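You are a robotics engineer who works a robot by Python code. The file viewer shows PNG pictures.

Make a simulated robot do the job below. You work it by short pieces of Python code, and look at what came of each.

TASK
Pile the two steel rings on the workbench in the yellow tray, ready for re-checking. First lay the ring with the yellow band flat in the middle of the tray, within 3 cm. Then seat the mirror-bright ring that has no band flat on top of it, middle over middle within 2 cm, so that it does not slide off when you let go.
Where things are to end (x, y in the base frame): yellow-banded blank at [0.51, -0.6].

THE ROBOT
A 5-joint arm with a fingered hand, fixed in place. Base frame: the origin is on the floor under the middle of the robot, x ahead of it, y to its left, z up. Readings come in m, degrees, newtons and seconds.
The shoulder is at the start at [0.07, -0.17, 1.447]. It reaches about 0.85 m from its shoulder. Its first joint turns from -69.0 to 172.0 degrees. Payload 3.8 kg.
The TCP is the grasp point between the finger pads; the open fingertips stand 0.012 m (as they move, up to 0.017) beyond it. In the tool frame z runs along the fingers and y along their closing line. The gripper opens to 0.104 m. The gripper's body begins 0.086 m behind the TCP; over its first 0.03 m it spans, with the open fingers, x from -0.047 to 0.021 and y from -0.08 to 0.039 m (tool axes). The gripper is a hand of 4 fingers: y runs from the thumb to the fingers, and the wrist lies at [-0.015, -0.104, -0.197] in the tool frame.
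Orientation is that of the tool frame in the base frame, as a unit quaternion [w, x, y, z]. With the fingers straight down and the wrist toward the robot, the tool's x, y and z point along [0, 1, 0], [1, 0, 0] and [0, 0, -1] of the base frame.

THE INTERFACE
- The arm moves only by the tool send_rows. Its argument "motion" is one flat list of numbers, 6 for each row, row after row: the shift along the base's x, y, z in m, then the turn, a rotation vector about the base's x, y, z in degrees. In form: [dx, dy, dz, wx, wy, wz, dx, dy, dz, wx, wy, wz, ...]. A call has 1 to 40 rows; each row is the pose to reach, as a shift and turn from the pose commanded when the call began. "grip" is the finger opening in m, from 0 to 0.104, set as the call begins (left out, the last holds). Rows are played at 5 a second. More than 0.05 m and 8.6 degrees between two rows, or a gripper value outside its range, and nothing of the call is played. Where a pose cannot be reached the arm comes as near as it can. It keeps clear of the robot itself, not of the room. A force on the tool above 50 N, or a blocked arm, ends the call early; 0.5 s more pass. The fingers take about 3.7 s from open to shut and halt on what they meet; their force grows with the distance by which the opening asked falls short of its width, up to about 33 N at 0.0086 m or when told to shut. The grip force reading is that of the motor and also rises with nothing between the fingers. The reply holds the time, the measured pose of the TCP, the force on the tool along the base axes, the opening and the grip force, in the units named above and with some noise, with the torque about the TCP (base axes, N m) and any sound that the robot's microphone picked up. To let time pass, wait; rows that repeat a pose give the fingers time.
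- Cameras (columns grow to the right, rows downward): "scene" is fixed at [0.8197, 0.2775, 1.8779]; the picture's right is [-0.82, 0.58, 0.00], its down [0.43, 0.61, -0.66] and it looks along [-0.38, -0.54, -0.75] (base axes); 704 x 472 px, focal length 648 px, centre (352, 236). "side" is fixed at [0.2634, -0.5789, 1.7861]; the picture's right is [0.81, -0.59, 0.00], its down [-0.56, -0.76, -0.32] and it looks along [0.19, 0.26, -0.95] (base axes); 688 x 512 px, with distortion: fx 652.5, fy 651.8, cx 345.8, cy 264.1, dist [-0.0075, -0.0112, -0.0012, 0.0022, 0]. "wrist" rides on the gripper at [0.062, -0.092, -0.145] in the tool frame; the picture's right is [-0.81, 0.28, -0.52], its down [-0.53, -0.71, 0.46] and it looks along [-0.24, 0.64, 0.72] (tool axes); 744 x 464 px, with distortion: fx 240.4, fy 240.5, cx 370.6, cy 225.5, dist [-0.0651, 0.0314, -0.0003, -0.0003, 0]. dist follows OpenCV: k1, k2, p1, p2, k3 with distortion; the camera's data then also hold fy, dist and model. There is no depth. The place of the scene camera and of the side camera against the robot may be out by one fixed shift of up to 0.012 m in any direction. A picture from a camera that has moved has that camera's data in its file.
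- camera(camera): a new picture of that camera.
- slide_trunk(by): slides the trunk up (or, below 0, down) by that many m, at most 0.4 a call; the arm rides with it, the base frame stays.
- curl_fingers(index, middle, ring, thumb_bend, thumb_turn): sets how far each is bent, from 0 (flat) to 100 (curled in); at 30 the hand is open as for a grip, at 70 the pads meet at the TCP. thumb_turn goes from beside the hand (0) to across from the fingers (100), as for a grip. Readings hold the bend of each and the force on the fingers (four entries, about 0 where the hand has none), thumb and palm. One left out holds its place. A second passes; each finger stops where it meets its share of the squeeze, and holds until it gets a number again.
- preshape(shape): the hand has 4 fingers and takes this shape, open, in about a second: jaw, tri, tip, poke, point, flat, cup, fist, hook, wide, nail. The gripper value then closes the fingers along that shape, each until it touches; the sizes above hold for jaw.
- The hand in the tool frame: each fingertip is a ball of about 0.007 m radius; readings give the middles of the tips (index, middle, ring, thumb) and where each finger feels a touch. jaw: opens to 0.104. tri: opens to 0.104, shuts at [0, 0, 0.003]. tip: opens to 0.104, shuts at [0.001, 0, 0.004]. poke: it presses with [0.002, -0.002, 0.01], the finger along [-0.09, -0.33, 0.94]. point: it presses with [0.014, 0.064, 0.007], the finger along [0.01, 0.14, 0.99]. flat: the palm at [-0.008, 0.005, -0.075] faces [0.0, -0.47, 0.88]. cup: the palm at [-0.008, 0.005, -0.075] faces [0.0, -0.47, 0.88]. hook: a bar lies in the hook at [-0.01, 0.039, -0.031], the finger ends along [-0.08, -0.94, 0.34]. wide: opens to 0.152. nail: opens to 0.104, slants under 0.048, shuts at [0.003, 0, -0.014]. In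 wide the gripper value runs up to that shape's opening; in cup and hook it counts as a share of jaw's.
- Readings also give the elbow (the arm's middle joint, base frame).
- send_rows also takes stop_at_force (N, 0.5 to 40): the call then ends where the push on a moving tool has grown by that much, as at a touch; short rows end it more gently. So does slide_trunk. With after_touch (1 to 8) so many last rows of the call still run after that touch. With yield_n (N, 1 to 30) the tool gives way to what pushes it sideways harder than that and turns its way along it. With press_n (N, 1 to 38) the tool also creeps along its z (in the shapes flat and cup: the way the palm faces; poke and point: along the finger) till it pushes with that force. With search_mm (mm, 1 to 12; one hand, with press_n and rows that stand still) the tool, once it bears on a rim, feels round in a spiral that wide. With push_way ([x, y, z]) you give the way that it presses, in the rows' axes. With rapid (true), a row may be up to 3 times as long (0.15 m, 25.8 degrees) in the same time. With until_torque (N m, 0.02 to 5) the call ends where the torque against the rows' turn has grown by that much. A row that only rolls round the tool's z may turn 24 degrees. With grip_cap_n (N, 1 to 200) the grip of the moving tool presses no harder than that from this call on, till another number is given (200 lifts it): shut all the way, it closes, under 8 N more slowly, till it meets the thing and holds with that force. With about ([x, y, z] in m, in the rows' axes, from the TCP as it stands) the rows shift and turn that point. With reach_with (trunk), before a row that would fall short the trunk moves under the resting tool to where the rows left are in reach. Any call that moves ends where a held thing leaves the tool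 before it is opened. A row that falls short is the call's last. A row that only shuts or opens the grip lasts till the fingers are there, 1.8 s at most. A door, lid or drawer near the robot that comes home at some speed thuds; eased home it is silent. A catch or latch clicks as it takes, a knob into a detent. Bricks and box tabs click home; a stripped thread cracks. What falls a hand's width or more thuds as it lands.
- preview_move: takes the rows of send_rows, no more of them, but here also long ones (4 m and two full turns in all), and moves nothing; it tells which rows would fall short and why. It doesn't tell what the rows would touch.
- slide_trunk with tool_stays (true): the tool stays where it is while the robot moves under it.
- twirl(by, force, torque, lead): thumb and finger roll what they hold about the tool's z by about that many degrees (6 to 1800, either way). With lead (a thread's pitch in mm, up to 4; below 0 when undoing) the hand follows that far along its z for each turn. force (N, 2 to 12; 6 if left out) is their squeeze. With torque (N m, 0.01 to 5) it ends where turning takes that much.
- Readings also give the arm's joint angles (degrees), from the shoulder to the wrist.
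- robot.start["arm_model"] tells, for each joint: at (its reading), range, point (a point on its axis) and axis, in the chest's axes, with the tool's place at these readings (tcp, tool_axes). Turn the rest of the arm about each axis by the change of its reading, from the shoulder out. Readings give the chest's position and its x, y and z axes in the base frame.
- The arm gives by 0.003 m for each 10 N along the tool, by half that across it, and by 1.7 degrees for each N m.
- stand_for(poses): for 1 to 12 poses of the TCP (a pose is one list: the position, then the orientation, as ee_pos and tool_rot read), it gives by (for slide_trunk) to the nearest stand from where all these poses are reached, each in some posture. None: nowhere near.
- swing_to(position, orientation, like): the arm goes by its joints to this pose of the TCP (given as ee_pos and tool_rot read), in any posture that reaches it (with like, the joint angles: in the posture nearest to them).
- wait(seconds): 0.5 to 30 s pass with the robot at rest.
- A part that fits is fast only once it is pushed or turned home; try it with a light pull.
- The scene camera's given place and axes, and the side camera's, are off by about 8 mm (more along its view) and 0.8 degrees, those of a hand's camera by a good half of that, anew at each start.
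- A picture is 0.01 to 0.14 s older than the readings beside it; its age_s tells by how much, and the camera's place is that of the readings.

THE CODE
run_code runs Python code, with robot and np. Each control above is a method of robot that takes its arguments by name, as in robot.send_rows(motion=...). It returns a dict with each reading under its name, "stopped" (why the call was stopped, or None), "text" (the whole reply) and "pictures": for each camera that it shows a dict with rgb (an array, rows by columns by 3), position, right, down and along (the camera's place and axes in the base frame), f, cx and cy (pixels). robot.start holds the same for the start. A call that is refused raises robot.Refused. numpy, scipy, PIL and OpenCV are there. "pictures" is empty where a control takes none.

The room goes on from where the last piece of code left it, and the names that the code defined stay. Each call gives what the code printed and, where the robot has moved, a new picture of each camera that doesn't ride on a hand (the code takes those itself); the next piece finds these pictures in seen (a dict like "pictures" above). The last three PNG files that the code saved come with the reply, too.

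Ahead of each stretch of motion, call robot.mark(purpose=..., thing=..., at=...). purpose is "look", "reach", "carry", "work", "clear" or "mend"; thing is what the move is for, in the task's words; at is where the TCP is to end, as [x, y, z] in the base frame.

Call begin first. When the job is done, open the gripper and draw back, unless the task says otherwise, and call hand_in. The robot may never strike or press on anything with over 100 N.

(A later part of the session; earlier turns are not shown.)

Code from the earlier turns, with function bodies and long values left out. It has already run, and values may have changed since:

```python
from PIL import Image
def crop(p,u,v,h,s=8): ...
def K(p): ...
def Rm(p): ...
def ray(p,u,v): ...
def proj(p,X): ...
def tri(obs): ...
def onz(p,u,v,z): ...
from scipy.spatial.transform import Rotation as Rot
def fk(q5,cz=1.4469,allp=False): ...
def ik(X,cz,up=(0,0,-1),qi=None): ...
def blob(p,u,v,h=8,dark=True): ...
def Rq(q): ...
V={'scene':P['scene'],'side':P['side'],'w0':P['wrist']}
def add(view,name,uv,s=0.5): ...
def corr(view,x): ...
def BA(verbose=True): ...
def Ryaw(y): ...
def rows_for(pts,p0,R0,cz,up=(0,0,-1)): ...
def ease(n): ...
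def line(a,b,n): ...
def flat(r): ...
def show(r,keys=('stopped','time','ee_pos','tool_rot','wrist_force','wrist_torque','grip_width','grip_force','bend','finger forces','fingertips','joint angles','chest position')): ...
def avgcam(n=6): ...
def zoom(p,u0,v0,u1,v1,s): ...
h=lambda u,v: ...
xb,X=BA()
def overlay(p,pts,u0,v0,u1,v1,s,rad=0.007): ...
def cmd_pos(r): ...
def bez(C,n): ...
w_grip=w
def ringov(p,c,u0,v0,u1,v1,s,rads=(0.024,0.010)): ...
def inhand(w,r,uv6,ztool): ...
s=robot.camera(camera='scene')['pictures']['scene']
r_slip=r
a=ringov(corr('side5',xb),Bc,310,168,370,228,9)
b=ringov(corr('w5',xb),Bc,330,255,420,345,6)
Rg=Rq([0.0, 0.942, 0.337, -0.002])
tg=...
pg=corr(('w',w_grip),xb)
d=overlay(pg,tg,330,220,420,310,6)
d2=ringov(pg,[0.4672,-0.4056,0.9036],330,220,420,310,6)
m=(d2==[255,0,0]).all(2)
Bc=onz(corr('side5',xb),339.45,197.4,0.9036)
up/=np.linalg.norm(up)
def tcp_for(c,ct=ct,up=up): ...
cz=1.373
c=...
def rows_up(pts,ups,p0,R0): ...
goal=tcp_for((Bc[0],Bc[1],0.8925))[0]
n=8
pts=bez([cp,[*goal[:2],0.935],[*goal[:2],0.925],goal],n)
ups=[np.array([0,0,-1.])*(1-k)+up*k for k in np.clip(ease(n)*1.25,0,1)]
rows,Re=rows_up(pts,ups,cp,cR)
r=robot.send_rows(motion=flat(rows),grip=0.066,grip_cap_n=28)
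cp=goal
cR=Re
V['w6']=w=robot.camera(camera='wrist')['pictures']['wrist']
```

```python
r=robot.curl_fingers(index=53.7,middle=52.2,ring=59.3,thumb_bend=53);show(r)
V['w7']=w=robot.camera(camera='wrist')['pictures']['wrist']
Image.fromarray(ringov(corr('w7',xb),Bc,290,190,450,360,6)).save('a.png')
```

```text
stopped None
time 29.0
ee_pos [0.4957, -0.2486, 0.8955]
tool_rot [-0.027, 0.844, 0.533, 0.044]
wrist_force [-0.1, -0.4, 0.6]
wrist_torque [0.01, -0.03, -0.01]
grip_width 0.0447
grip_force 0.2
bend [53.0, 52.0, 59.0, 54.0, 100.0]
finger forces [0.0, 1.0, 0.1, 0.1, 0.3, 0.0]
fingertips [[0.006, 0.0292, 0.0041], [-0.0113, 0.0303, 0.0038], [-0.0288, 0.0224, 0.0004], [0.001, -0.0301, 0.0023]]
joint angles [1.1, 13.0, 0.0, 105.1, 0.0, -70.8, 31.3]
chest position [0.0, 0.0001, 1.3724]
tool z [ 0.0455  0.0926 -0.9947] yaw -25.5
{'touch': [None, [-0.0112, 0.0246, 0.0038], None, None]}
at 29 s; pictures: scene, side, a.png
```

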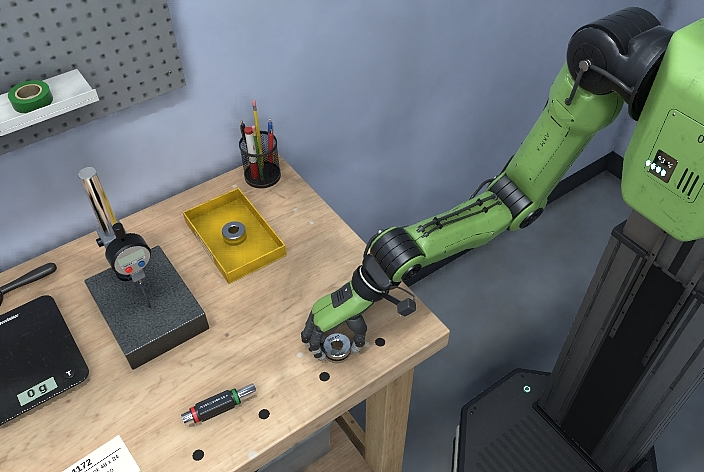

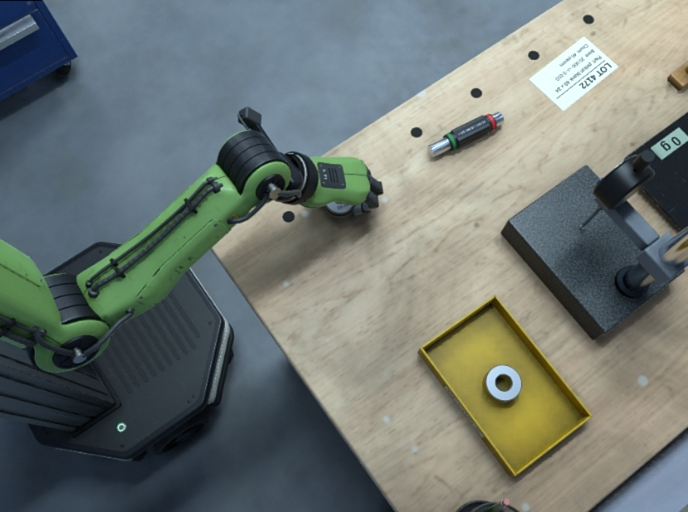

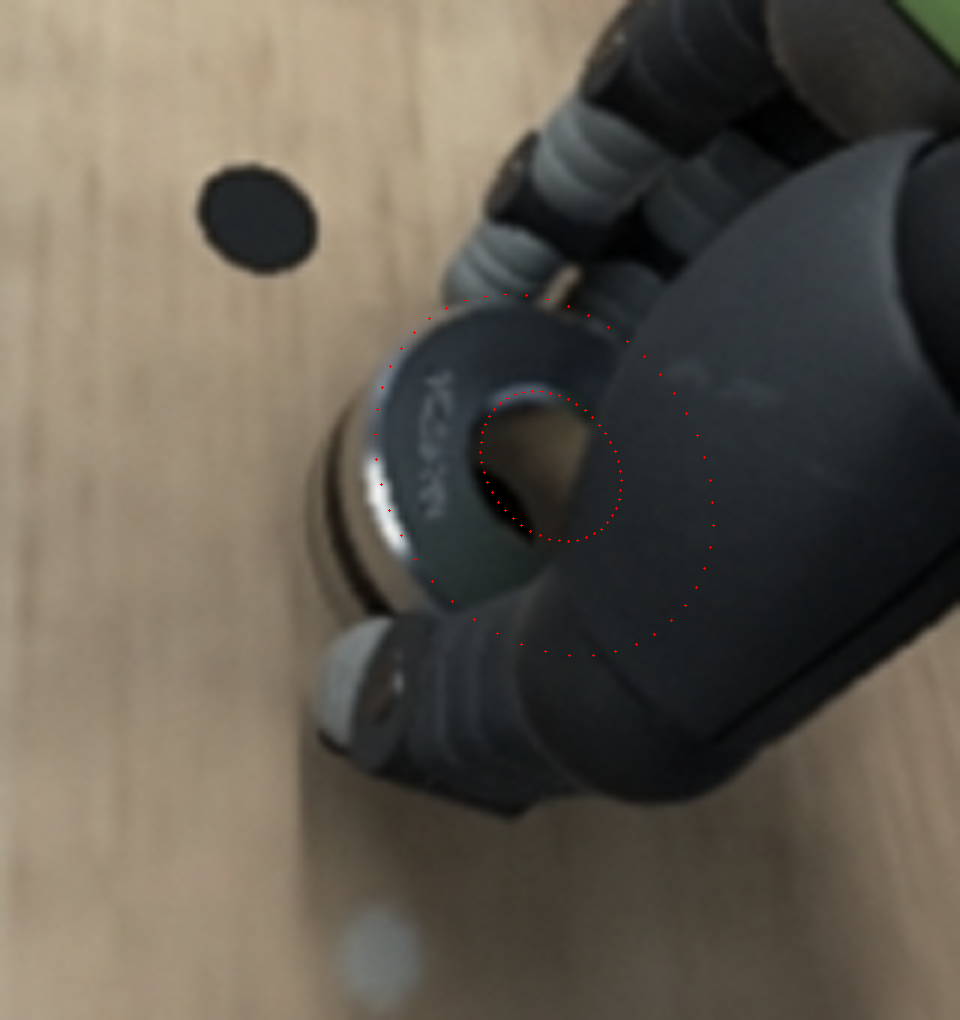

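```python
r=robot.curl_fingers(index=57.5,middle=54.8,ring=64.5,thumb_bend=56.7);show(r)
V['w8']=w=robot.camera(camera='wrist')['pictures']['wrist']
Image.fromarray(ringov(corr('w8',xb),Bc,290,190,450,360,6)).save('a.png')
```

```text
stopped None
time 30.1
ee_pos [0.4958, -0.2487, 0.8956]
tool_rot [-0.026, 0.845, 0.533, 0.043]
wrist_force [0.3, -0.2, -0.5]
wrist_torque [-0.01, 0.01, 0.02]
grip_width 0.0386
grip_force 19.8
bend [57.0, 56.0, 65.0, 55.0, 98.0]
finger forces [8.3, 2.8, 11.6, 0.0, 16.5, 0.1]
fingertips [[0.0062, 0.0234, 0.004], [-0.0107, 0.0263, 0.0029], [-0.0275, 0.0147, -0.0007], [0.0044, -0.0299, 0.0027]]
joint angles [1.0, 13.0, 0.0, 105.0, 0.0, -70.6, 31.3]
chest position [-0.0002, 0.0001, 1.3724]
tool z [ 0.0449  0.0897 -0.995 ] yaw -25.5
{'touch': [[0.0041, 0.0199, 0.0028], [-0.0094, 0.0202, 0.003], [-0.0235, 0.0137, 0.0025], [0.0023, -0.0248, 0.0033]]}
at 30 s; pictures: scene, side, a.png
```

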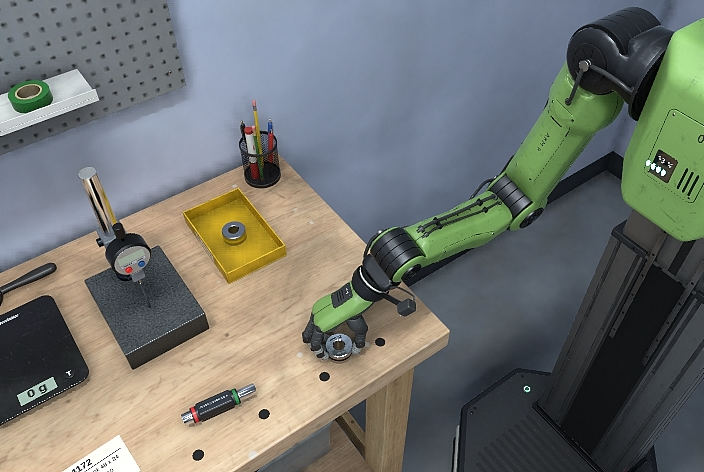

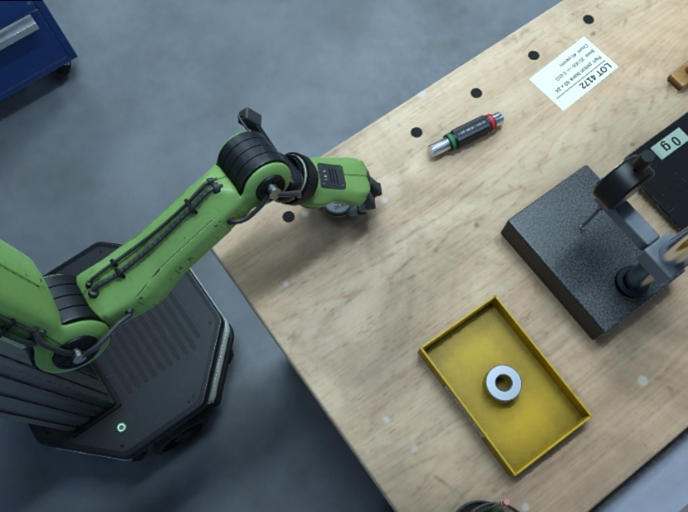

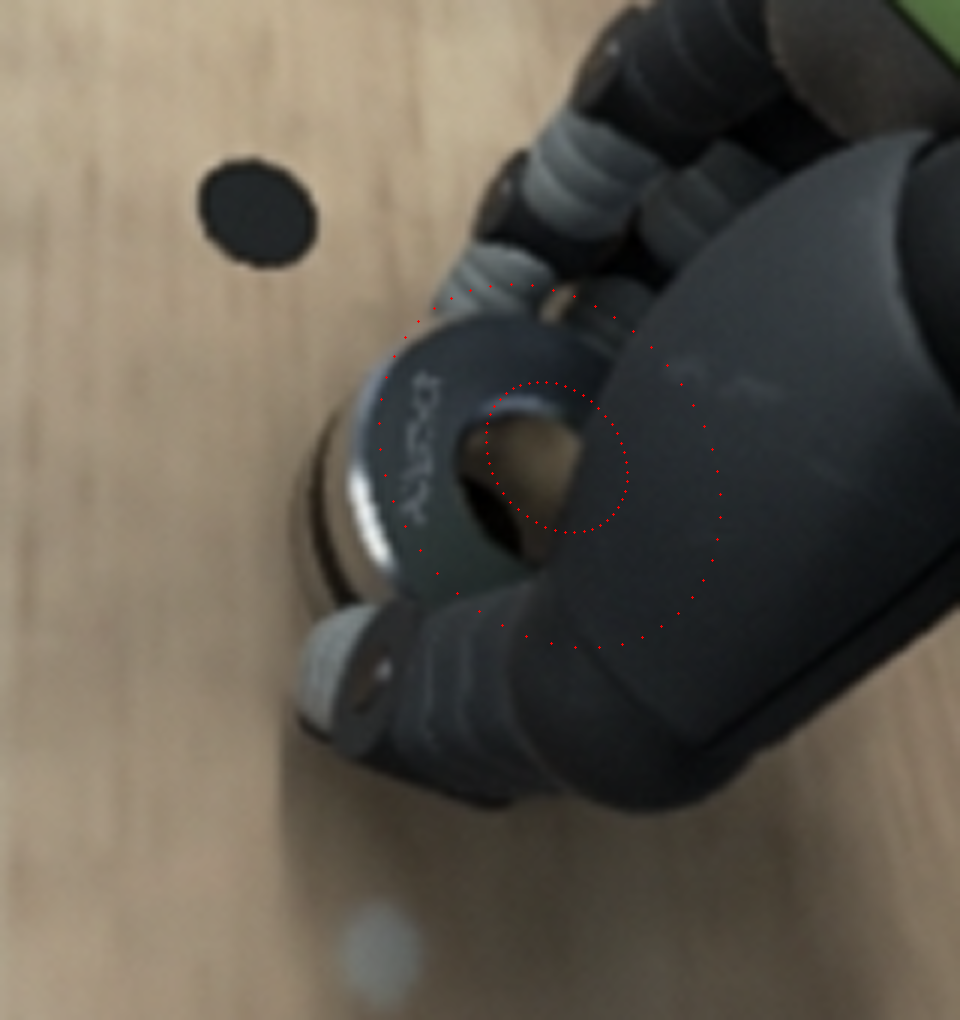

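```python
Bgrip=np.array(r['ee_pos']);r8=r
robot.mark(purpose='carry',thing='mirror-bright ring',at=[0.516,-0.602,0.923])
pts=[cp+[0,0,d/1000] for d in (2,5,8,8,8)]
rows,Re=rows_for(pts,cp,cR,cz,up)
r=robot.send_rows(motion=flat(rows));show(r);print(r.get('mean force'));cp=pts[-1];cR=Re
V['w9']=w=robot.camera(camera='wrist')['pictures']['wrist']
Image.fromarray(np.hstack([zoom(V['w8'],325,215,415,335,7),zoom(w,325,215,415,335,7)])).save('a.png')
```

```text
rows 5 max step 0.003 0.12 end yaw -25.7 q [  1.2  13.2 106.2 -72.1  31.5]
stopped None
time 31.5
ee_pos [0.4958, -0.2494, 0.9044]
tool_rot [-0.026, 0.845, 0.533, 0.044]
wrist_force [-0.4, 0.4, -2.3]
wrist_torque [-0.04, -0.03, 0.02]
grip_width 0.0389
grip_force 7.1
bend [56.0, 53.0, 58.0, 50.0, 100.0]
finger forces [4.1, 2.8, 0.7, 0.1, 7.3, 0.0]
fingertips [[0.006, 0.024, 0.0041], [-0.0117, 0.0287, 0.0037], [-0.0289, 0.0207, 0.0018], [-0.0017, -0.0289, 0.0018]]
joint angles [1.4, 13.1, 0.0, 106.2, 0.0, -72.1, 31.3]
chest position [0.0, 0.0001, 1.3724]
tool z [ 0.0466  0.0908 -0.9948] yaw -25.5
{'touch': [[0.0031, 0.02, 0.004], [-0.0108, 0.0238, 0.004], [-0.0247, 0.0172, 0.0023], [-0.0033, -0.0232, 0.0013]]}
[0.2, 0.22, -1.72]
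at 31 s; pictures: scene, side, a.png
```

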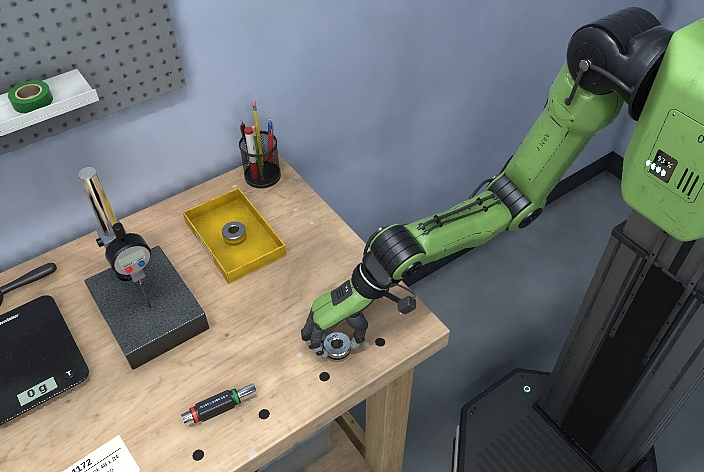

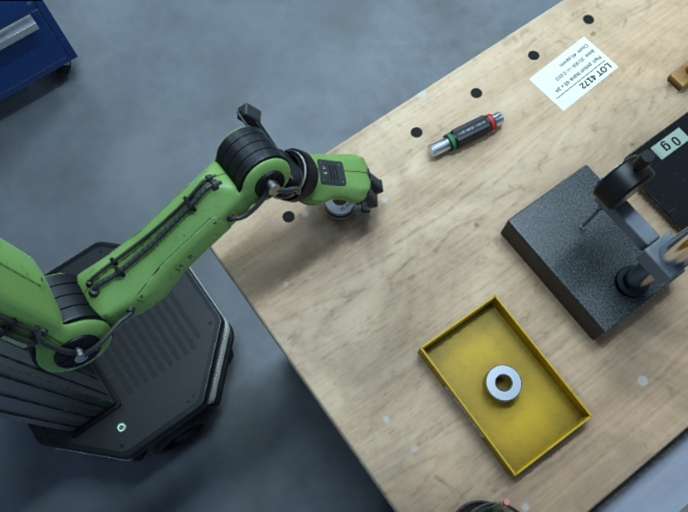

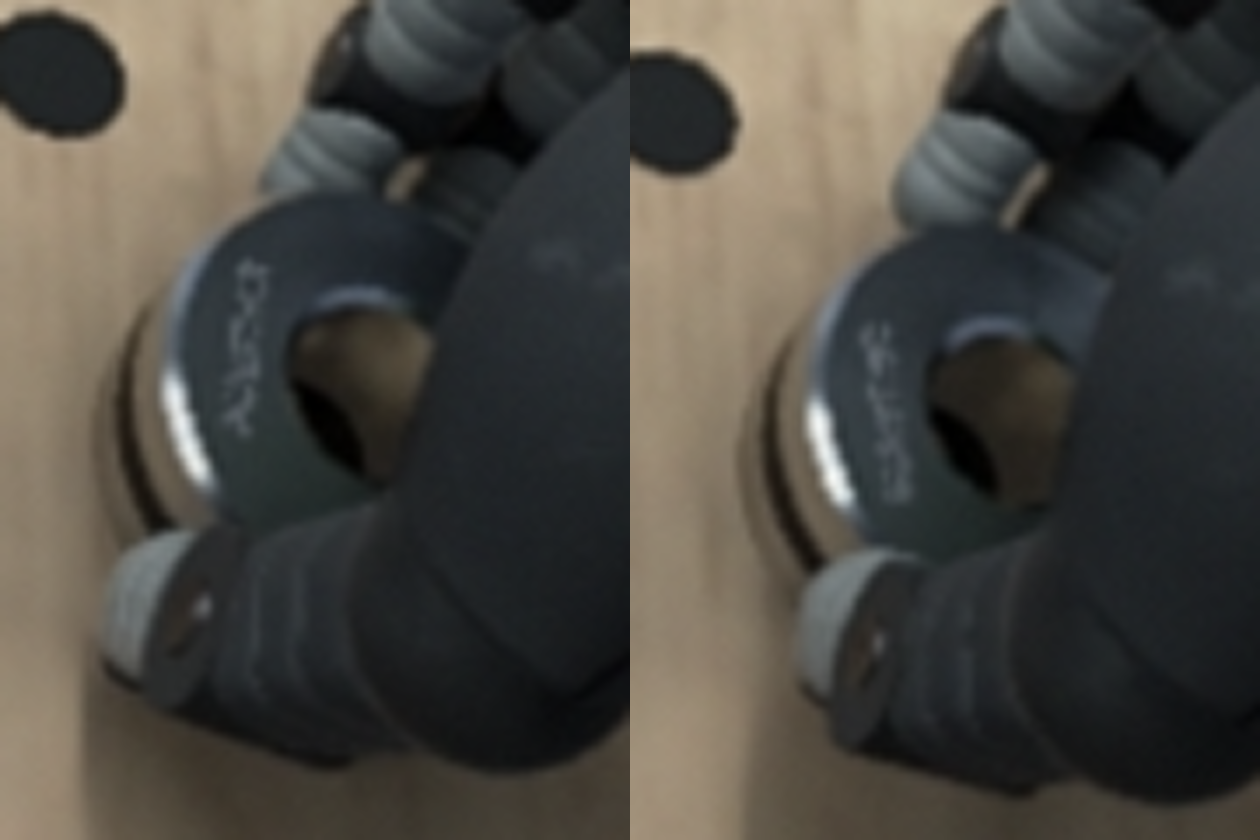

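```python
print(r['text']);print(r8['text'])
V['scene9']=robot.camera(camera='scene')['pictures']['scene'];V['side9']=robot.camera(camera='side')['pictures']['side']
p8=corr('w8',xb);p9=corr('w9',xb)
B8=onz(p8,325+365/7-.5,215+385/7-.5,0.9036);print(B8)
print('hole check',onz(p8,*blob(p8,333,225.5,h=14),0.88),onz(p9,*blob(p9,331,231,h=14),0.88))
a=ringov(p8,B8,325,215,415,335,6);b=ringov(p9,B8,325,215,415,335,6)
c=ringov(corr('scene9',xb),B8,308,316,368,376,9);d=ringov(corr('side9',xb),B8,310,168,370,228,9)
Image.fromarray(np.vstack([np.hstack([a,b]),np.hstack([c,d])])).save('a.png')
```

```text
time: 31.5
ee_pos: [0.4958, -0.2494, 0.9044]
tool_rot: [-0.026, 0.845, 0.533, 0.044]
wrist_force: [-0.4, 0.4, -2.3]
mean force: [0.2, 0.22, -1.72]
wrist_torque: [-0.04, -0.03, 0.02]
grip_width: 0.0389
grip_force: 7.1
shape: fingers
bend: [56.0, 53.0, 58.0, 50.0, 100.0]
finger forces: [4.1, 2.8, 0.7, 0.1, 7.3, 0.0]
fingertips: [[0.006, 0.024, 0.0041], [-0.0117, 0.0287, 0.0037], [-0.0289, 0.0207, 0.0018], [-0.0017, -0.0289, 0.0018]]
touch: [[0.0031, 0.02, 0.004], [-0.0108, 0.0238, 0.004], [-0.0247, 0.0172, 0.0023], [-0.0033, -0.0232, 0.0013]]
joint angles: [1.4, 13.1, 0.0, 106.2, 0.0, -72.1, 31.3]
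elbow: [0.1068, -0.2456, 1.041]
joints allow a turn about the tool's z of: [0.0, 0.0]
trunk travel left (down, up): [-0.825, 0.115]
chest position: [0.0, 0.0001, 1.3724]
chest axes: [[1.0, 0.0, -0.0002], [0.0, 1.0, 0.0002], [0.0002, -0.0002, 1.0]]
time: 30.1
ee_pos: [0.4958, -0.2487, 0.8956]
tool_rot: [-0.026, 0.845, 0.533, 0.043]
wrist_force: [0.3, -0.2, -0.5]
mean force: [0.38, -0.06, 0.29]
wrist_torque: [-0.01, 0.01, 0.02]
grip_width: 0.0386
grip_force: 19.8
shape: fingers
bend: [57.0, 56.0, 65.0, 55.0, 98.0]
finger forces: [8.3, 2.8, 11.6, 0.0, 16.5, 0.1]
fingertips: [[0.0062, 0.0234, 0.004], [-0.0107, 0.0263, 0.0029], [-0.0275, 0.0147, -0.0007], [0.0044, -0.0299, 0.0027]]
touch: [[0.0041, 0.0199, 0.0028], [-0.0094, 0.0202, 0.003], [-0.0235, 0.0137, 0.0025], [0.0023, -0.0248, 0.0033]]
joint angles: [1.0, 13.0, 0.0, 105.0, 0.0, -70.6, 31.3]
elbow: [0.1047, -0.2472, 1.0427]
trunk travel left (down, up): [-0.825, 0.115]
chest position: [-0.0002, 0.0001, 1.3724]
chest axes: [[1.0, 0.0, 0.0], [0.0, 1.0, 0.0002], [0.0, -0.0002, 1.0]]
[ 0.48958267 -0.24840203  0.9036    ]
hole check [ 0.5375353  -0.22477445  0.88      ] [ 0.53817643 -0.22523499  0.88      ]
at 31 s; pictures: a.png
```

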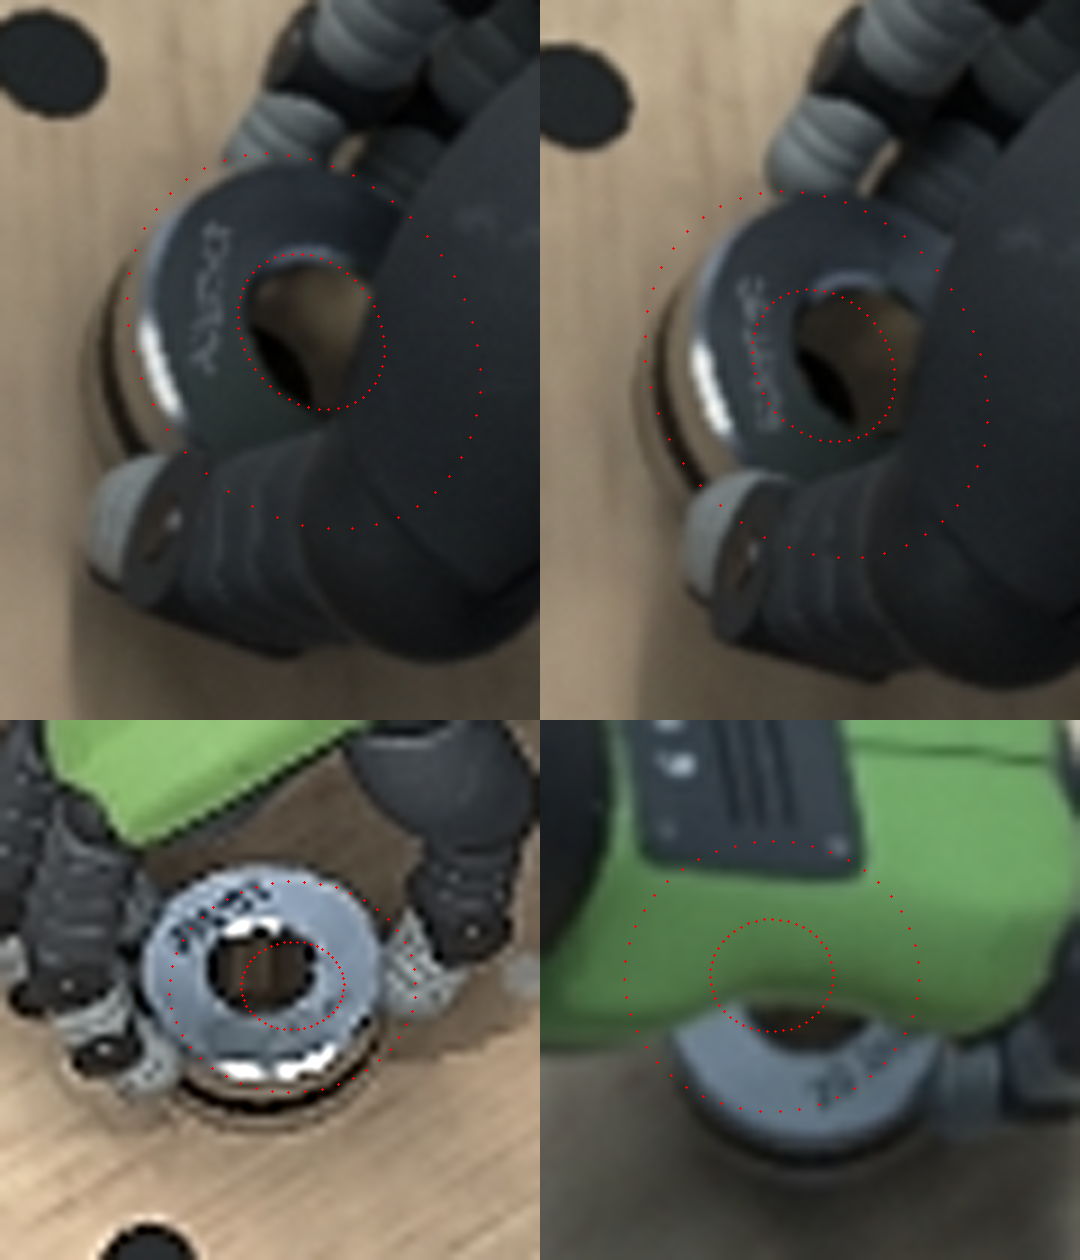

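```python
B9,e=tri([(p9,325+324/6-.5,215+355/6-.5),(corr('scene9',xb),308+262/9-.5,316+250/9-.5),(corr('side9',xb),310+268/9-.5,168+292/9-.5)]);print(B9,e)
print((np.array(r['touch'])@Rq(r['tool_rot']).T+r['ee_pos']).round(4))
print((np.array(r['fingertips'])@Rq(r['tool_rot']).T+r['ee_pos']).round(4))
b=ringov(p9,B9,325,225,415,315,6)
c=ringov(corr('scene9',xb),B9,308,316,368,376,9);d=ringov(corr('side9',xb),B9,310,168,370,228,9)
a=ringov(corr('scene',xb),X['B'],312,331,372,391,9)
Image.fromarray(np.vstack([np.hstack([a,b]),np.hstack([c,d])])).save('a.png')
Image.fromarray(zoom(V['w2'],0,340,140,464,7)).save('b.png')
```

```text
[ 0.49163006 -0.25601966  0.90101688] [np.float64(0.0004968015693433242), np.float64(0.00021007646795874528), np.float64(0.00042330188792549903)]
[[ 0.5154 -0.2549  0.9008]
 [ 0.5128 -0.269   0.8994]
 [ 0.5008 -0.2788  0.8996]
 [ 0.4735 -0.2422  0.9027]]
[[ 0.5202 -0.254   0.901 ]
 [ 0.5169 -0.2719  0.8996]
 [ 0.5022 -0.2841  0.8997]
 [ 0.4691 -0.2383  0.9024]]
at 31 s; pictures: a.png, b.png
```

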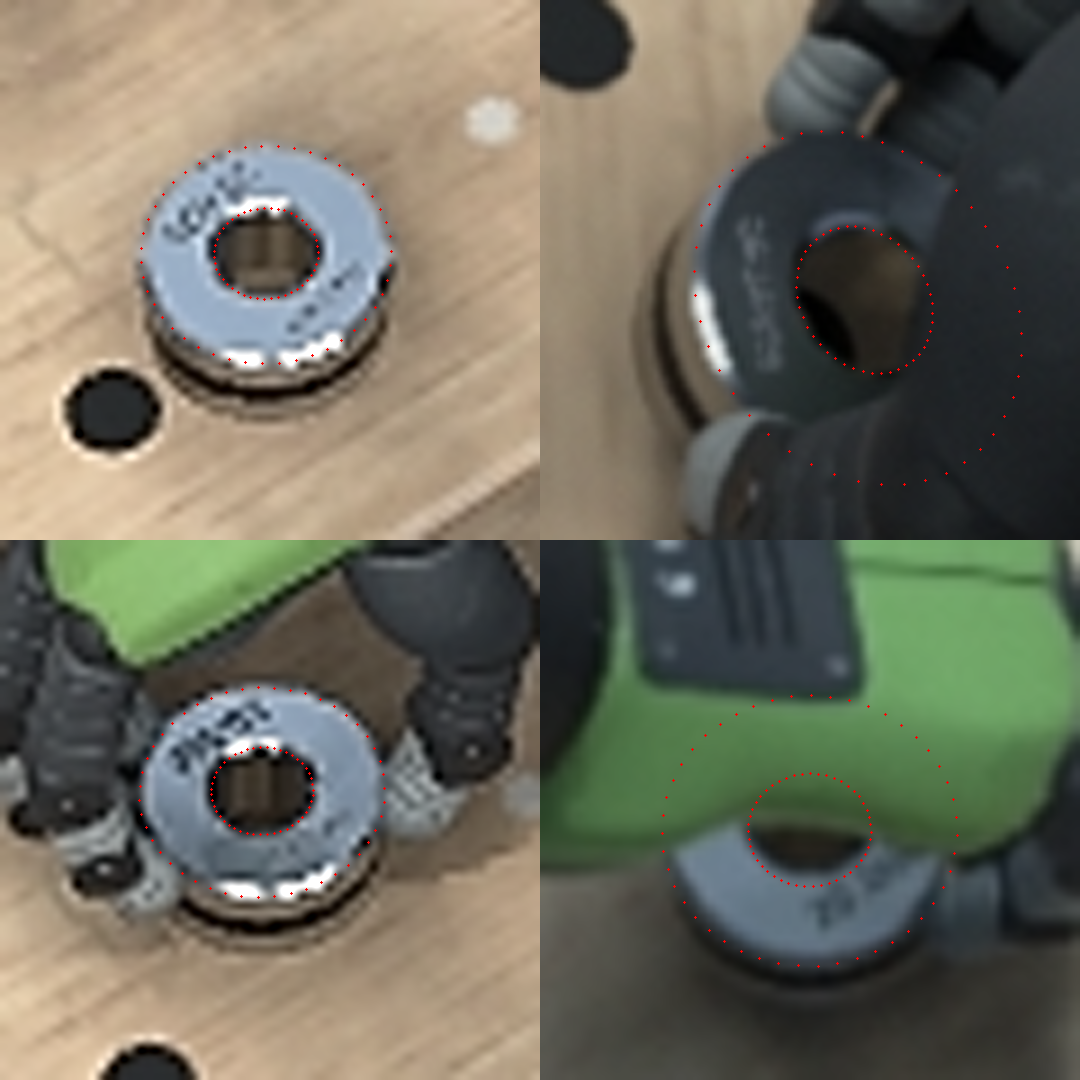

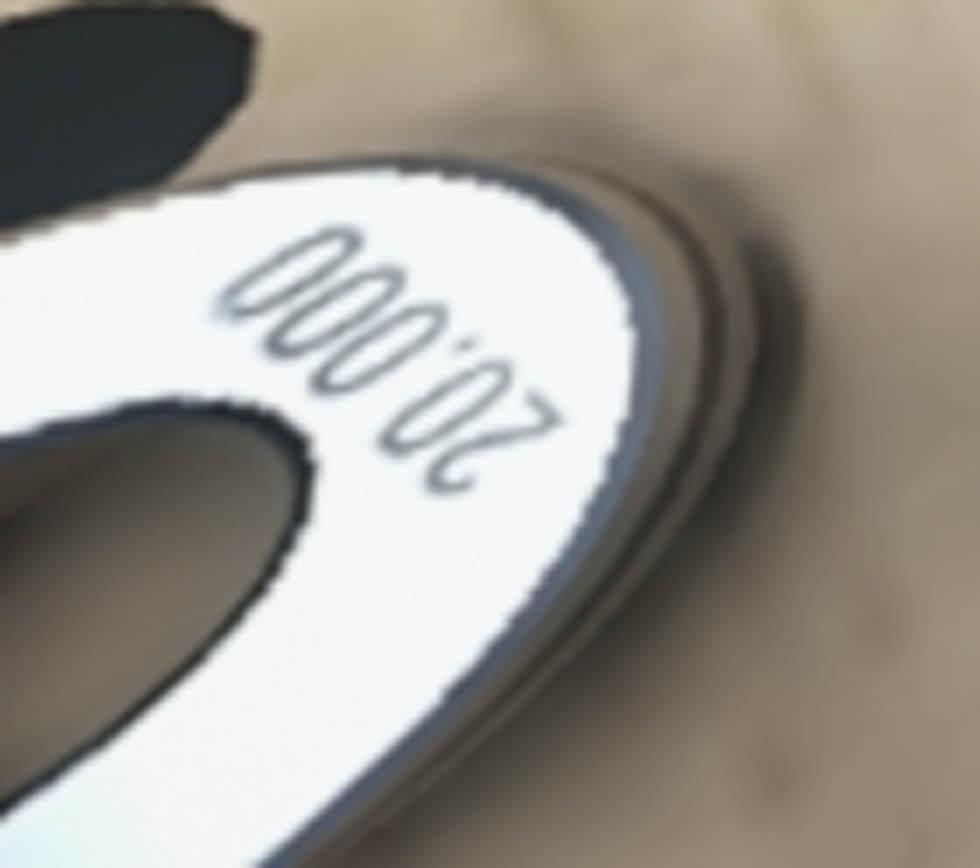

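```python
pts=[cp-[0,0,d/1000] for d in (2,4,6,8,9.5,9.5,9.5)]
robot.mark(purpose='mend',thing='mirror-bright ring',at=[float(v) for v in pts[-1]])
rows,Re=rows_for(pts,cp,cR,cz,up)
r=robot.send_rows(motion=flat(rows),stop_at_force=14);print(r['text']);cp=pts[-1];cR=Re
V['w10']=w=robot.camera(camera='wrist')['pictures']['wrist']
V['scene10']=robot.camera(camera='scene')['pictures']['scene'];V['side10']=robot.camera(camera='side')['pictures']['side']
def four(k,c,kprev):
    a=ringov(corr(kprev,xb),c,325,225,415,315,6);b=ringov(corr('w%d'%k,xb),c,325,225,415,315,6)
    u,v=proj(corr('scene',xb),c)[0].astype(int);cc=ringov(corr('scene%d'%k,xb),c,u-30,v-30,u+30,v+30,9)
    u,v=proj(corr('side',xb),c)[0].astype(int);d=ringov(corr('side%d'%k,xb),c,u-30,v-30,u+30,v+30,9)
    Image.fromarray(np.vstack([np.hstack([a,b]),np.hstack([cc,d])])).save('a.png')
four(10,B9,'w9')
```

```text
rows 7 max step 0.002 0.08 end yaw -25.3 q [  0.9  13.  104.6 -70.2  31.1]
time: 33.1
ee_pos: [0.4953, -0.2484, 0.8957]
tool_rot: [-0.027, 0.844, 0.534, 0.043]
wrist_force: [0.2, 1.6, 1.3]
mean force: [1.09, 1.11, 1.25]
wrist_torque: [0.01, -0.01, -0.01]
grip_width: 0.0297
grip_force: 5.9
shape: fingers
bend: [59.0, 52.0, 55.0, 56.0, 100.0]
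finger forces: [0.9, 2.5, 2.9, 0.0, 6.2, 0.0]
fingertips: [[0.0062, 0.0228, 0.004], [-0.0112, 0.0297, 0.0042], [-0.0316, 0.0242, 0.0028], [0.003, -0.0225, 0.0019]]
touch: [[0.0014, 0.0171, 0.0025], [-0.0117, 0.0237, 0.0037], [-0.0281, 0.0206, 0.0027], [-0.0003, -0.0175, 0.0022]]
joint angles: [1.1, 13.0, 0.0, 104.8, 0.0, -70.4, 31.3]
elbow: [0.1066, -0.2457, 1.0413]
joints allow a turn about the tool's z of: [0.0, 0.0]
trunk travel left (down, up): [-0.825, 0.115]
chest position: [-0.0002, 0.0005, 1.3723]
chest axes: [[1.0, 0.0001, 0.0], [-0.0001, 1.0, -0.0001], [0.0, 0.0001, 1.0]]
at 33 s; pictures: scene, side, a.png
```

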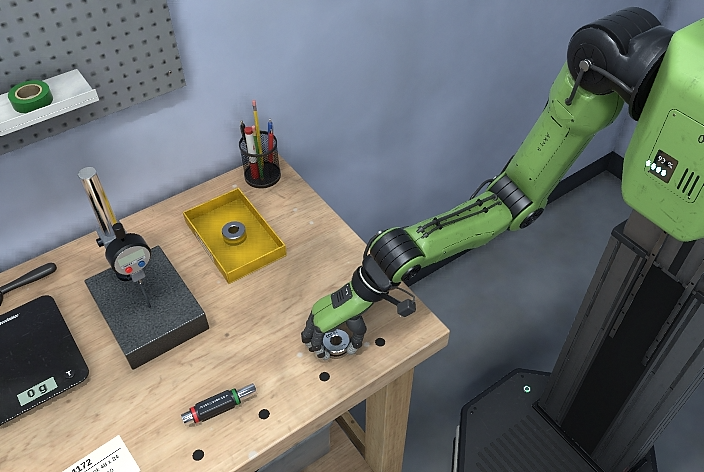

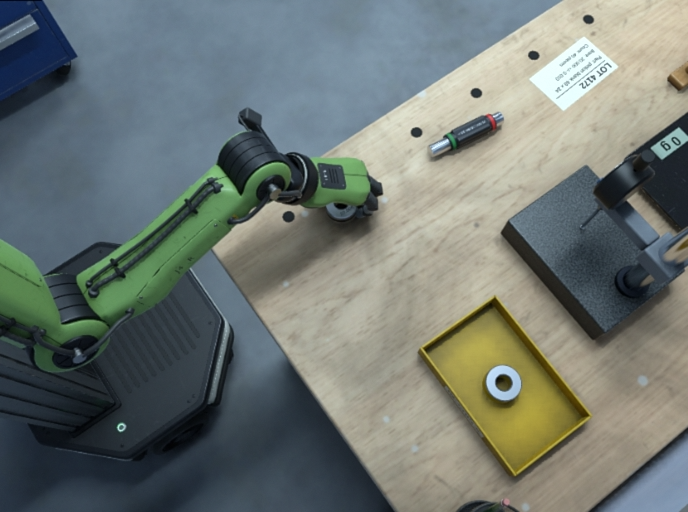

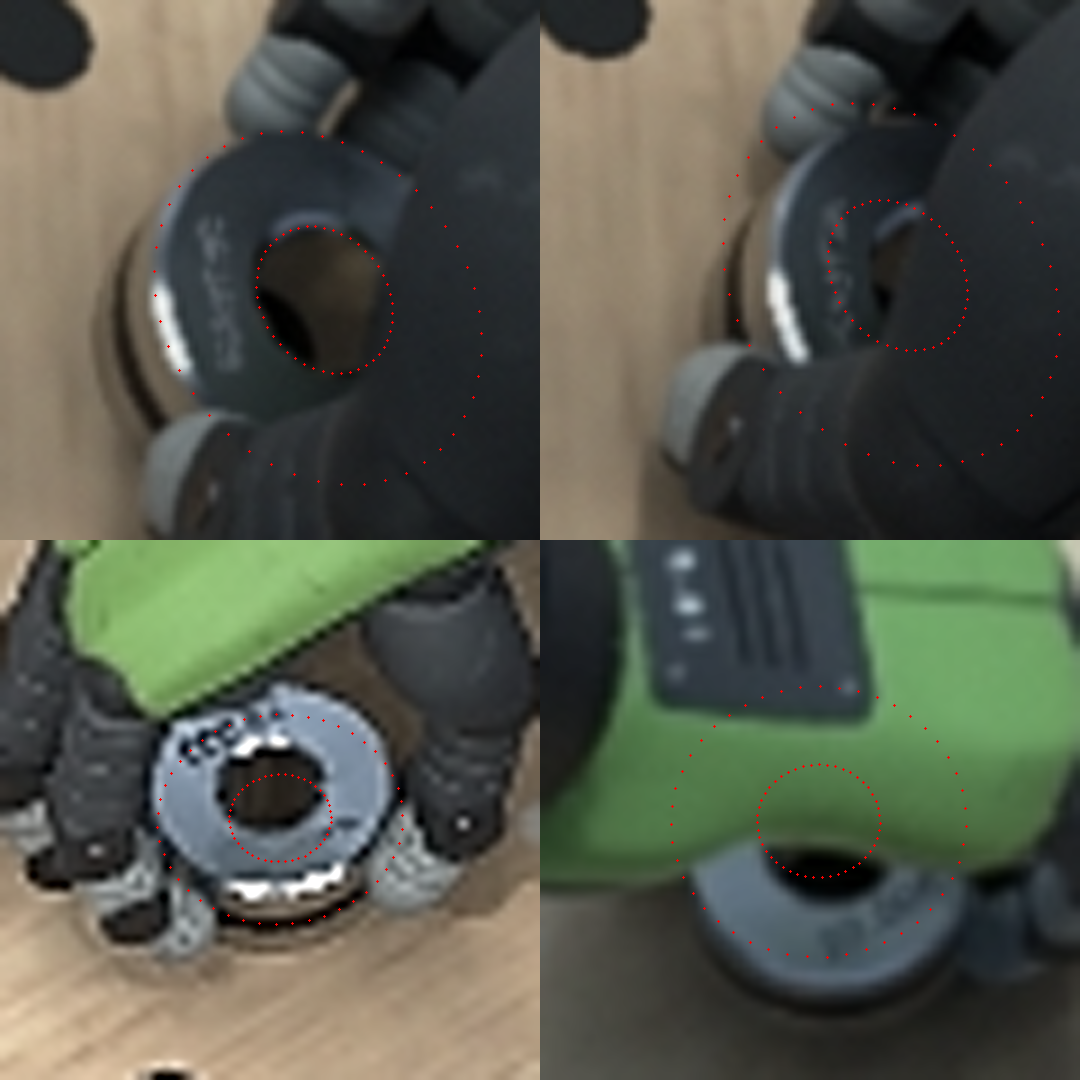

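```python
r10=r
Rs=Rq(r_slip['tool_rot']);ts=np.array(r_slip['fingertips'])[[0,1,3]]@Rs.T+r_slip['ee_pos']
a=overlay(corr('scene5',xb),ts,305,300,375,370,10);b=overlay(corr('w5',xb),ts,335,205,435,305,7)
Image.fromarray(np.hstack([a,b])).save('a.png')
Rs10=Rq(r['tool_rot']);ts=np.array(r['fingertips'])[[0,1,3]]@Rs10.T+r['ee_pos']
a=overlay(corr('scene10',xb),ts,300,305,370,375,10);b=overlay(corr('w10',xb),ts,335,215,435,315,7)
Image.fromarray(np.hstack([a,b])).save('b.png')
Image.fromarray(overlay(corr('side5',xb),np.array(r_slip['fingertips'])[[0,1,3]]@Rs.T+r_slip['ee_pos'],305,135,385,215,10)).save('c.png')
```

```text
at 33 s; pictures: a.png, b.png, c.png
```

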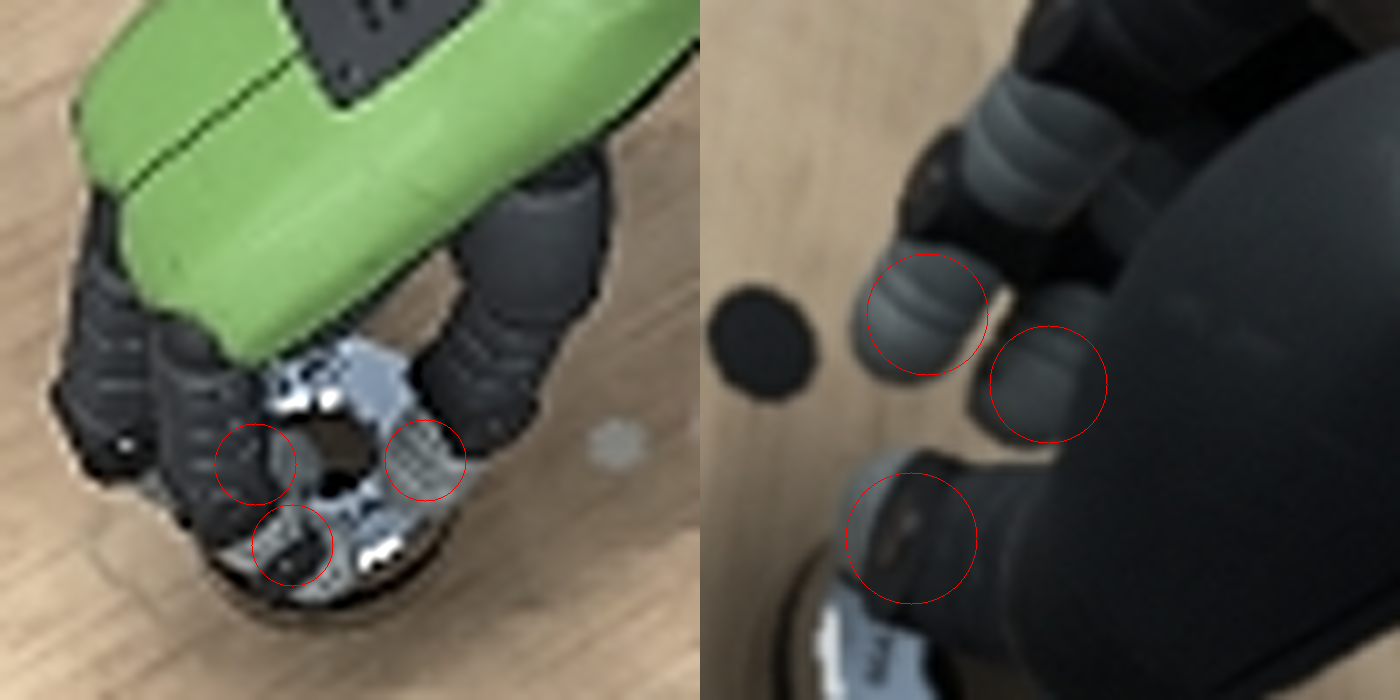

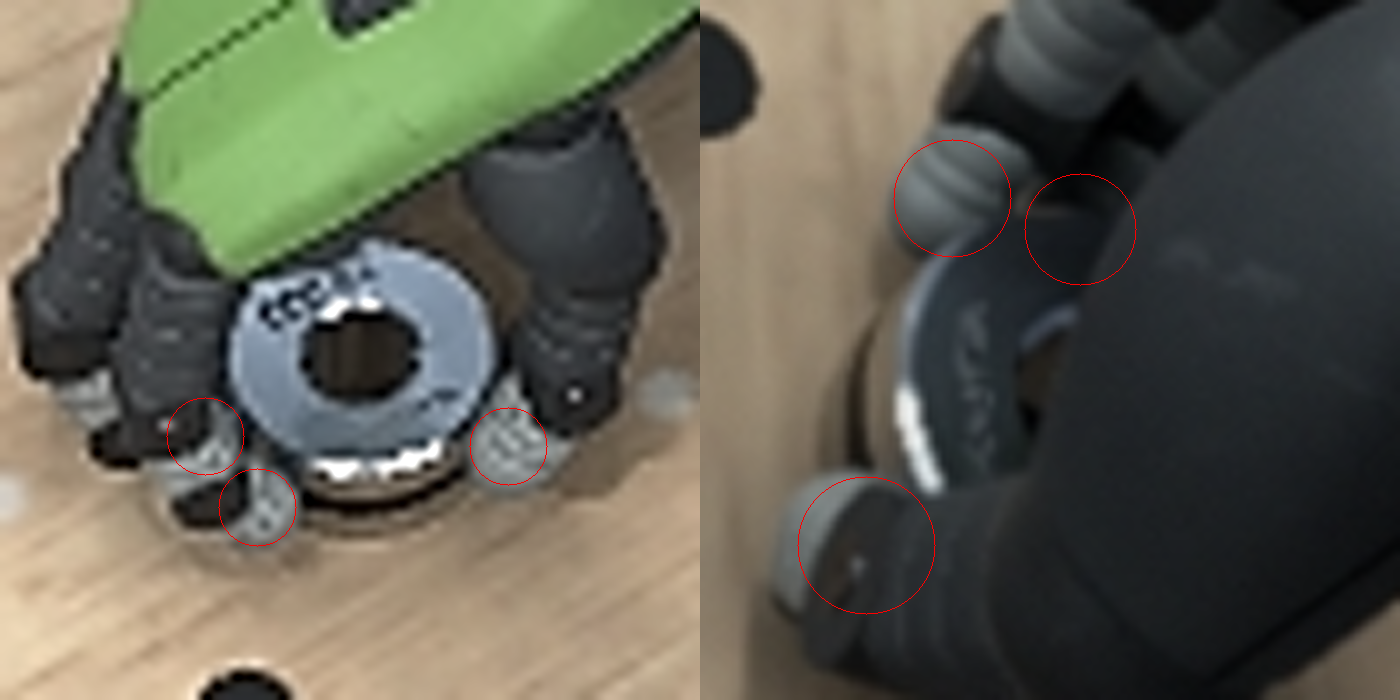

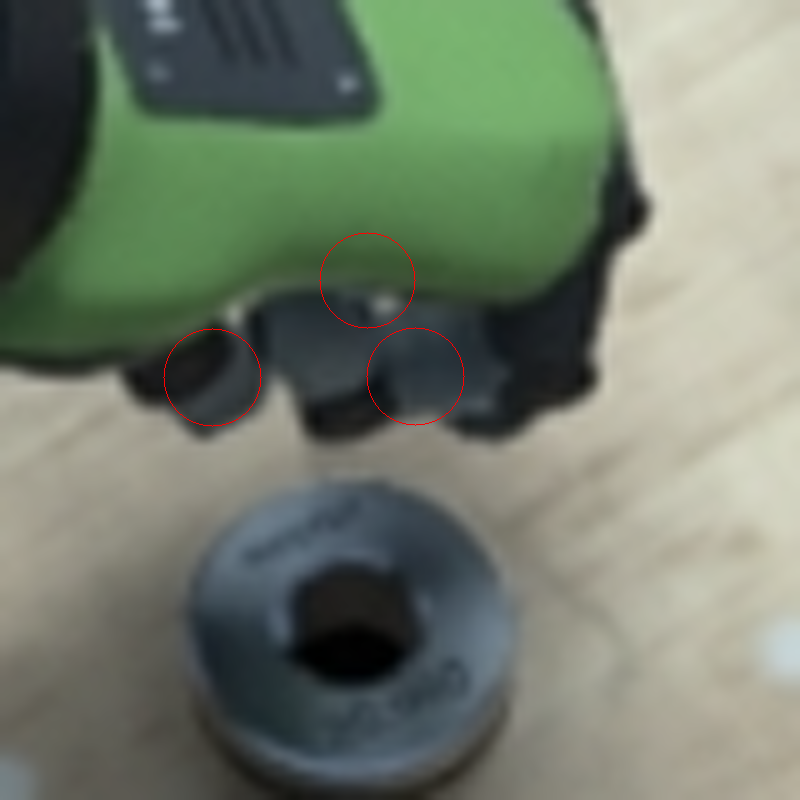

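```python
def intool(Xw,r): return (Rq(r['tool_rot']).T@(Xw-np.array(r['ee_pos']))).round(4)
def T10(s,w): 
    Xw,e=tri([(corr('scene10',xb),300+s[0]/10-.5,305+s[1]/10-.5),(corr('w10',xb),335+(w[0]-700)/7-.5,215+w[1]/7-.5)]);return intool(Xw,r10),np.round(e,4)
def T5(s,w): 
    Xw,e=tri([(corr('scene5',xb),305+s[0]/10-.5,300+s[1]/10-.5),(corr('w5',xb),335+(w[0]-700)/7-.5,205+w[1]/7-.5)]);return intool(Xw,r_slip),np.round(e,4)
print('thumb joint',T10((574,396),(856,565)),r10['fingertips'][3])
print('index joint',T10((213,505),(963,72)),r10['fingertips'][0])
print('thumb joint',T5((493,425),(905,522)),r_slip['fingertips'][3])
print('index joint',T5((287,567),(930,180)),r_slip['fingertips'][0])
B10,e=tri([(corr('scene10',xb),300+361/10-.5,305+354/10-.5),(corr('side10',xb),*(proj(corr('side',xb),B9)[0].astype(int)-30+np.array([830-540,855-540])/9-.5))]);print(B10,e,intool(B10,r10))
# heights of ring B from earlier views
print(tri([(corr('scene5',xb),305+335/10-.5,300+452/10-.5),(corr('side5',xb),339.45,197.4),(corr('w5',xb),330+(820-540)/6-.5,255+272/6-.5)]))
Image.fromarray(np.hstack([zoom(V['scene2'],262,222,342,292,10)[:700],zoom(V['side'],125,150,195,220,10)])).save('a.png')
```

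```text
thumb joint (array([ 0.0107, -0.0337, -0.0179]), array([0.0008, 0.0008])) [0.003, -0.0225, 0.0019]
index joint (array([ 0.014 ,  0.0307, -0.0076]), array([0.0008, 0.0008])) [0.0062, 0.0228, 0.004]
thumb joint (array([ 0.0101, -0.0221, -0.016 ]), array([0.0002, 0.0002])) [0.0014, -0.013, 0.0022]
index joint (array([ 0.0189,  0.0184, -0.0106]), array([0.0006, 0.0006])) [0.0079, 0.0135, 0.0034]
[ 0.48937637 -0.26242035  0.9021285 ] [np.float64(7.51013957649579e-05), np.float64(7.510139576490313e-05)] [-0.0145  0.0007 -0.0079]
(array([ 0.49249206, -0.25315879,  0.90307659]), [np.float64(0.0018131023295866937), np.float64(0.0009659352020627458), np.float64(0.0011312948221477773)])
at 33 s; pictures: a.png
```

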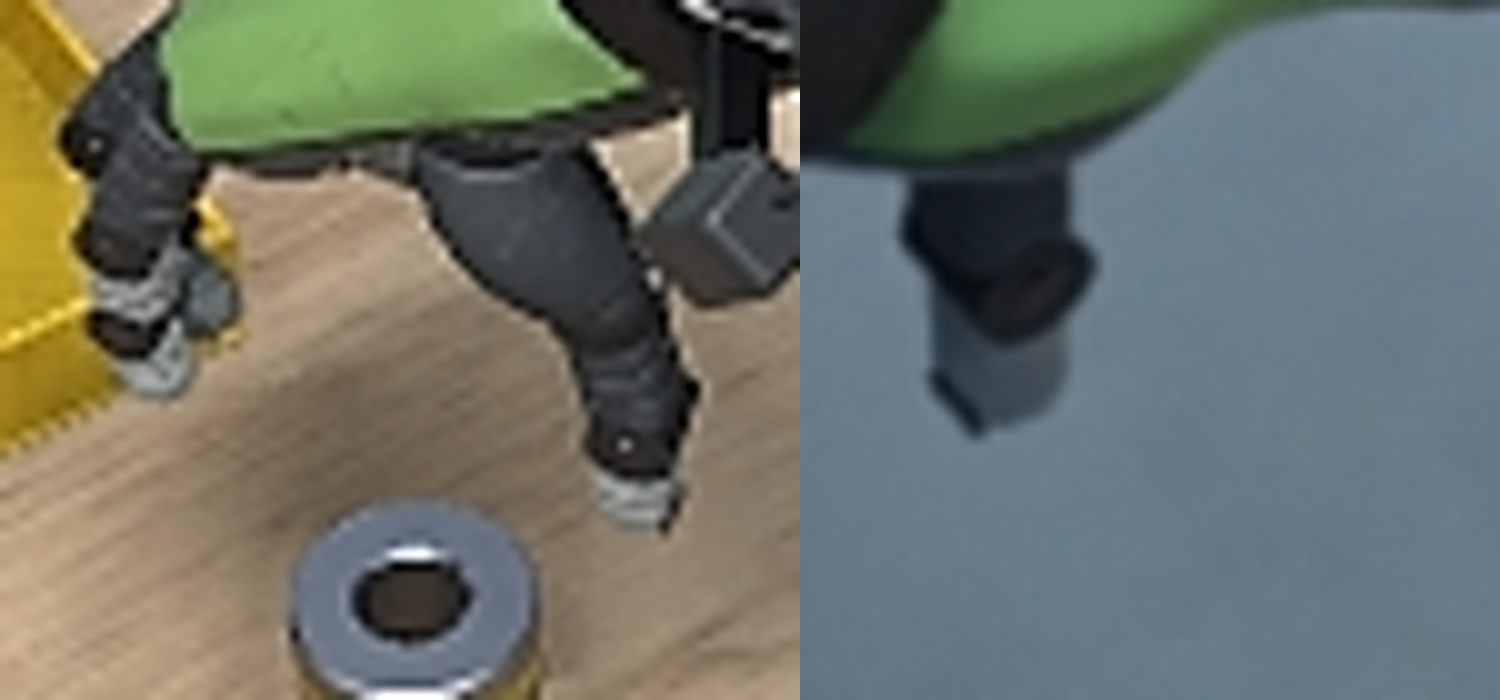

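```python
upB=np.array([0,-0.023,-1.]);upB/=np.linalg.norm(upB)
ctB=np.array([0.001,-0.0205,0.0025])
goal=tcp_for((B10[0],B10[1],0.921),ctB,upB)[0];print(goal)
robot.mark(purpose='mend',thing='mirror-bright ring',at=[float(goal[0]),float(goal[1]),0.899])
r=robot.send_rows(motion=[0]*6,grip=0.064);show(r)
assert r['grip_width']>0.058 and max(r['finger forces'])<0.8
cp=cmd_pos(r);n=6
pts=bez([cp,[*cp[:2],0.925],[*cp[:2],0.925],goal],n)
ups=[up*(1-k)+upB*k for k in ease(n)]
rows,Re=rows_up(pts,ups,cp,cR);print(pts.round(3))
assert 'every row is in reach' in robot.preview_move(motion=flat(rows))['text']
r=robot.send_rows(motion=flat(rows));cp=goal;cR=Re
r=robot.preshape(shape='tri');show(r)
def snap(k):
    V['w%d'%k]=robot.camera(camera='wrist')['pictures']['wrist']
    V['scene%d'%k]=robot.camera(camera='scene')['pictures']['scene'];V['side%d'%k]=robot.camera(camera='side')['pictures']['side']
snap(11);r11=r
four(11,B10,'w10')
```

```text
[ 0.5078291  -0.27152446  0.92302792]
stopped None
time 34.5
ee_pos [0.4953, -0.2485, 0.8955]
tool_rot [-0.027, 0.844, 0.534, 0.043]
wrist_force [0.3, 0.1, 0.9]
wrist_torque [-0.05, 0.04, -0.02]
grip_width 0.0648
grip_force 0.0
bend [46.0, 45.0, 45.0, 45.0, 99.0]
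finger forces [0.1, 0.1, 0.0, 0.1, 0.1, 0.1]
fingertips [[0.0059, 0.0394, 0.0037], [-0.0111, 0.0399, 0.0038], [-0.0277, 0.039, 0.0004], [0.0004, -0.0396, 0.0032]]
joint angles [1.1, 13.0, 0.0, 104.8, 0.0, -70.4, 31.3]
chest position [-0.0002, 0.0002, 1.3724]
tool z [ 0.0437  0.0915 -0.9948] yaw -25.4
{}
rows 6 0.0112 1.6
[[ 0.496 -0.249  0.9  ]
 [ 0.496 -0.249  0.908]
 [ 0.497 -0.251  0.919]
 [ 0.502 -0.26   0.924]
 [ 0.506 -0.268  0.923]
 [ 0.508 -0.272  0.923]]
stopped None
time 37.1
ee_pos [0.5079, -0.2715, 0.9226]
tool_rot [-0.008, 0.836, 0.549, -0.004]
wrist_force [0.1, 0.2, -0.6]
wrist_torque [-0.02, -0.02, 0.02]
grip_width 0.0997
grip_force 0.0
bend [30.0, 30.0, 92.0, 32.0, 100.0]
finger forces [0.0, 0.0, 0.0, 0.0, 0.0, 0.0]
fingertips [[0.0091, 0.0575, 0.0031], [-0.0093, 0.0595, 0.0042], [-0.0257, -0.0081, -0.0501], [0.0, -0.0589, 0.0017]]
joint angles [6.2, 15.0, 0.0, 105.0, 0.0, -78.3, 26.3]
chest position [-0.0002, 0.0002, 1.3724]
tool z [-0.0155  0.009  -0.9998] yaw -23.4
{}
at 37 s; pictures: scene, side, a.png
```

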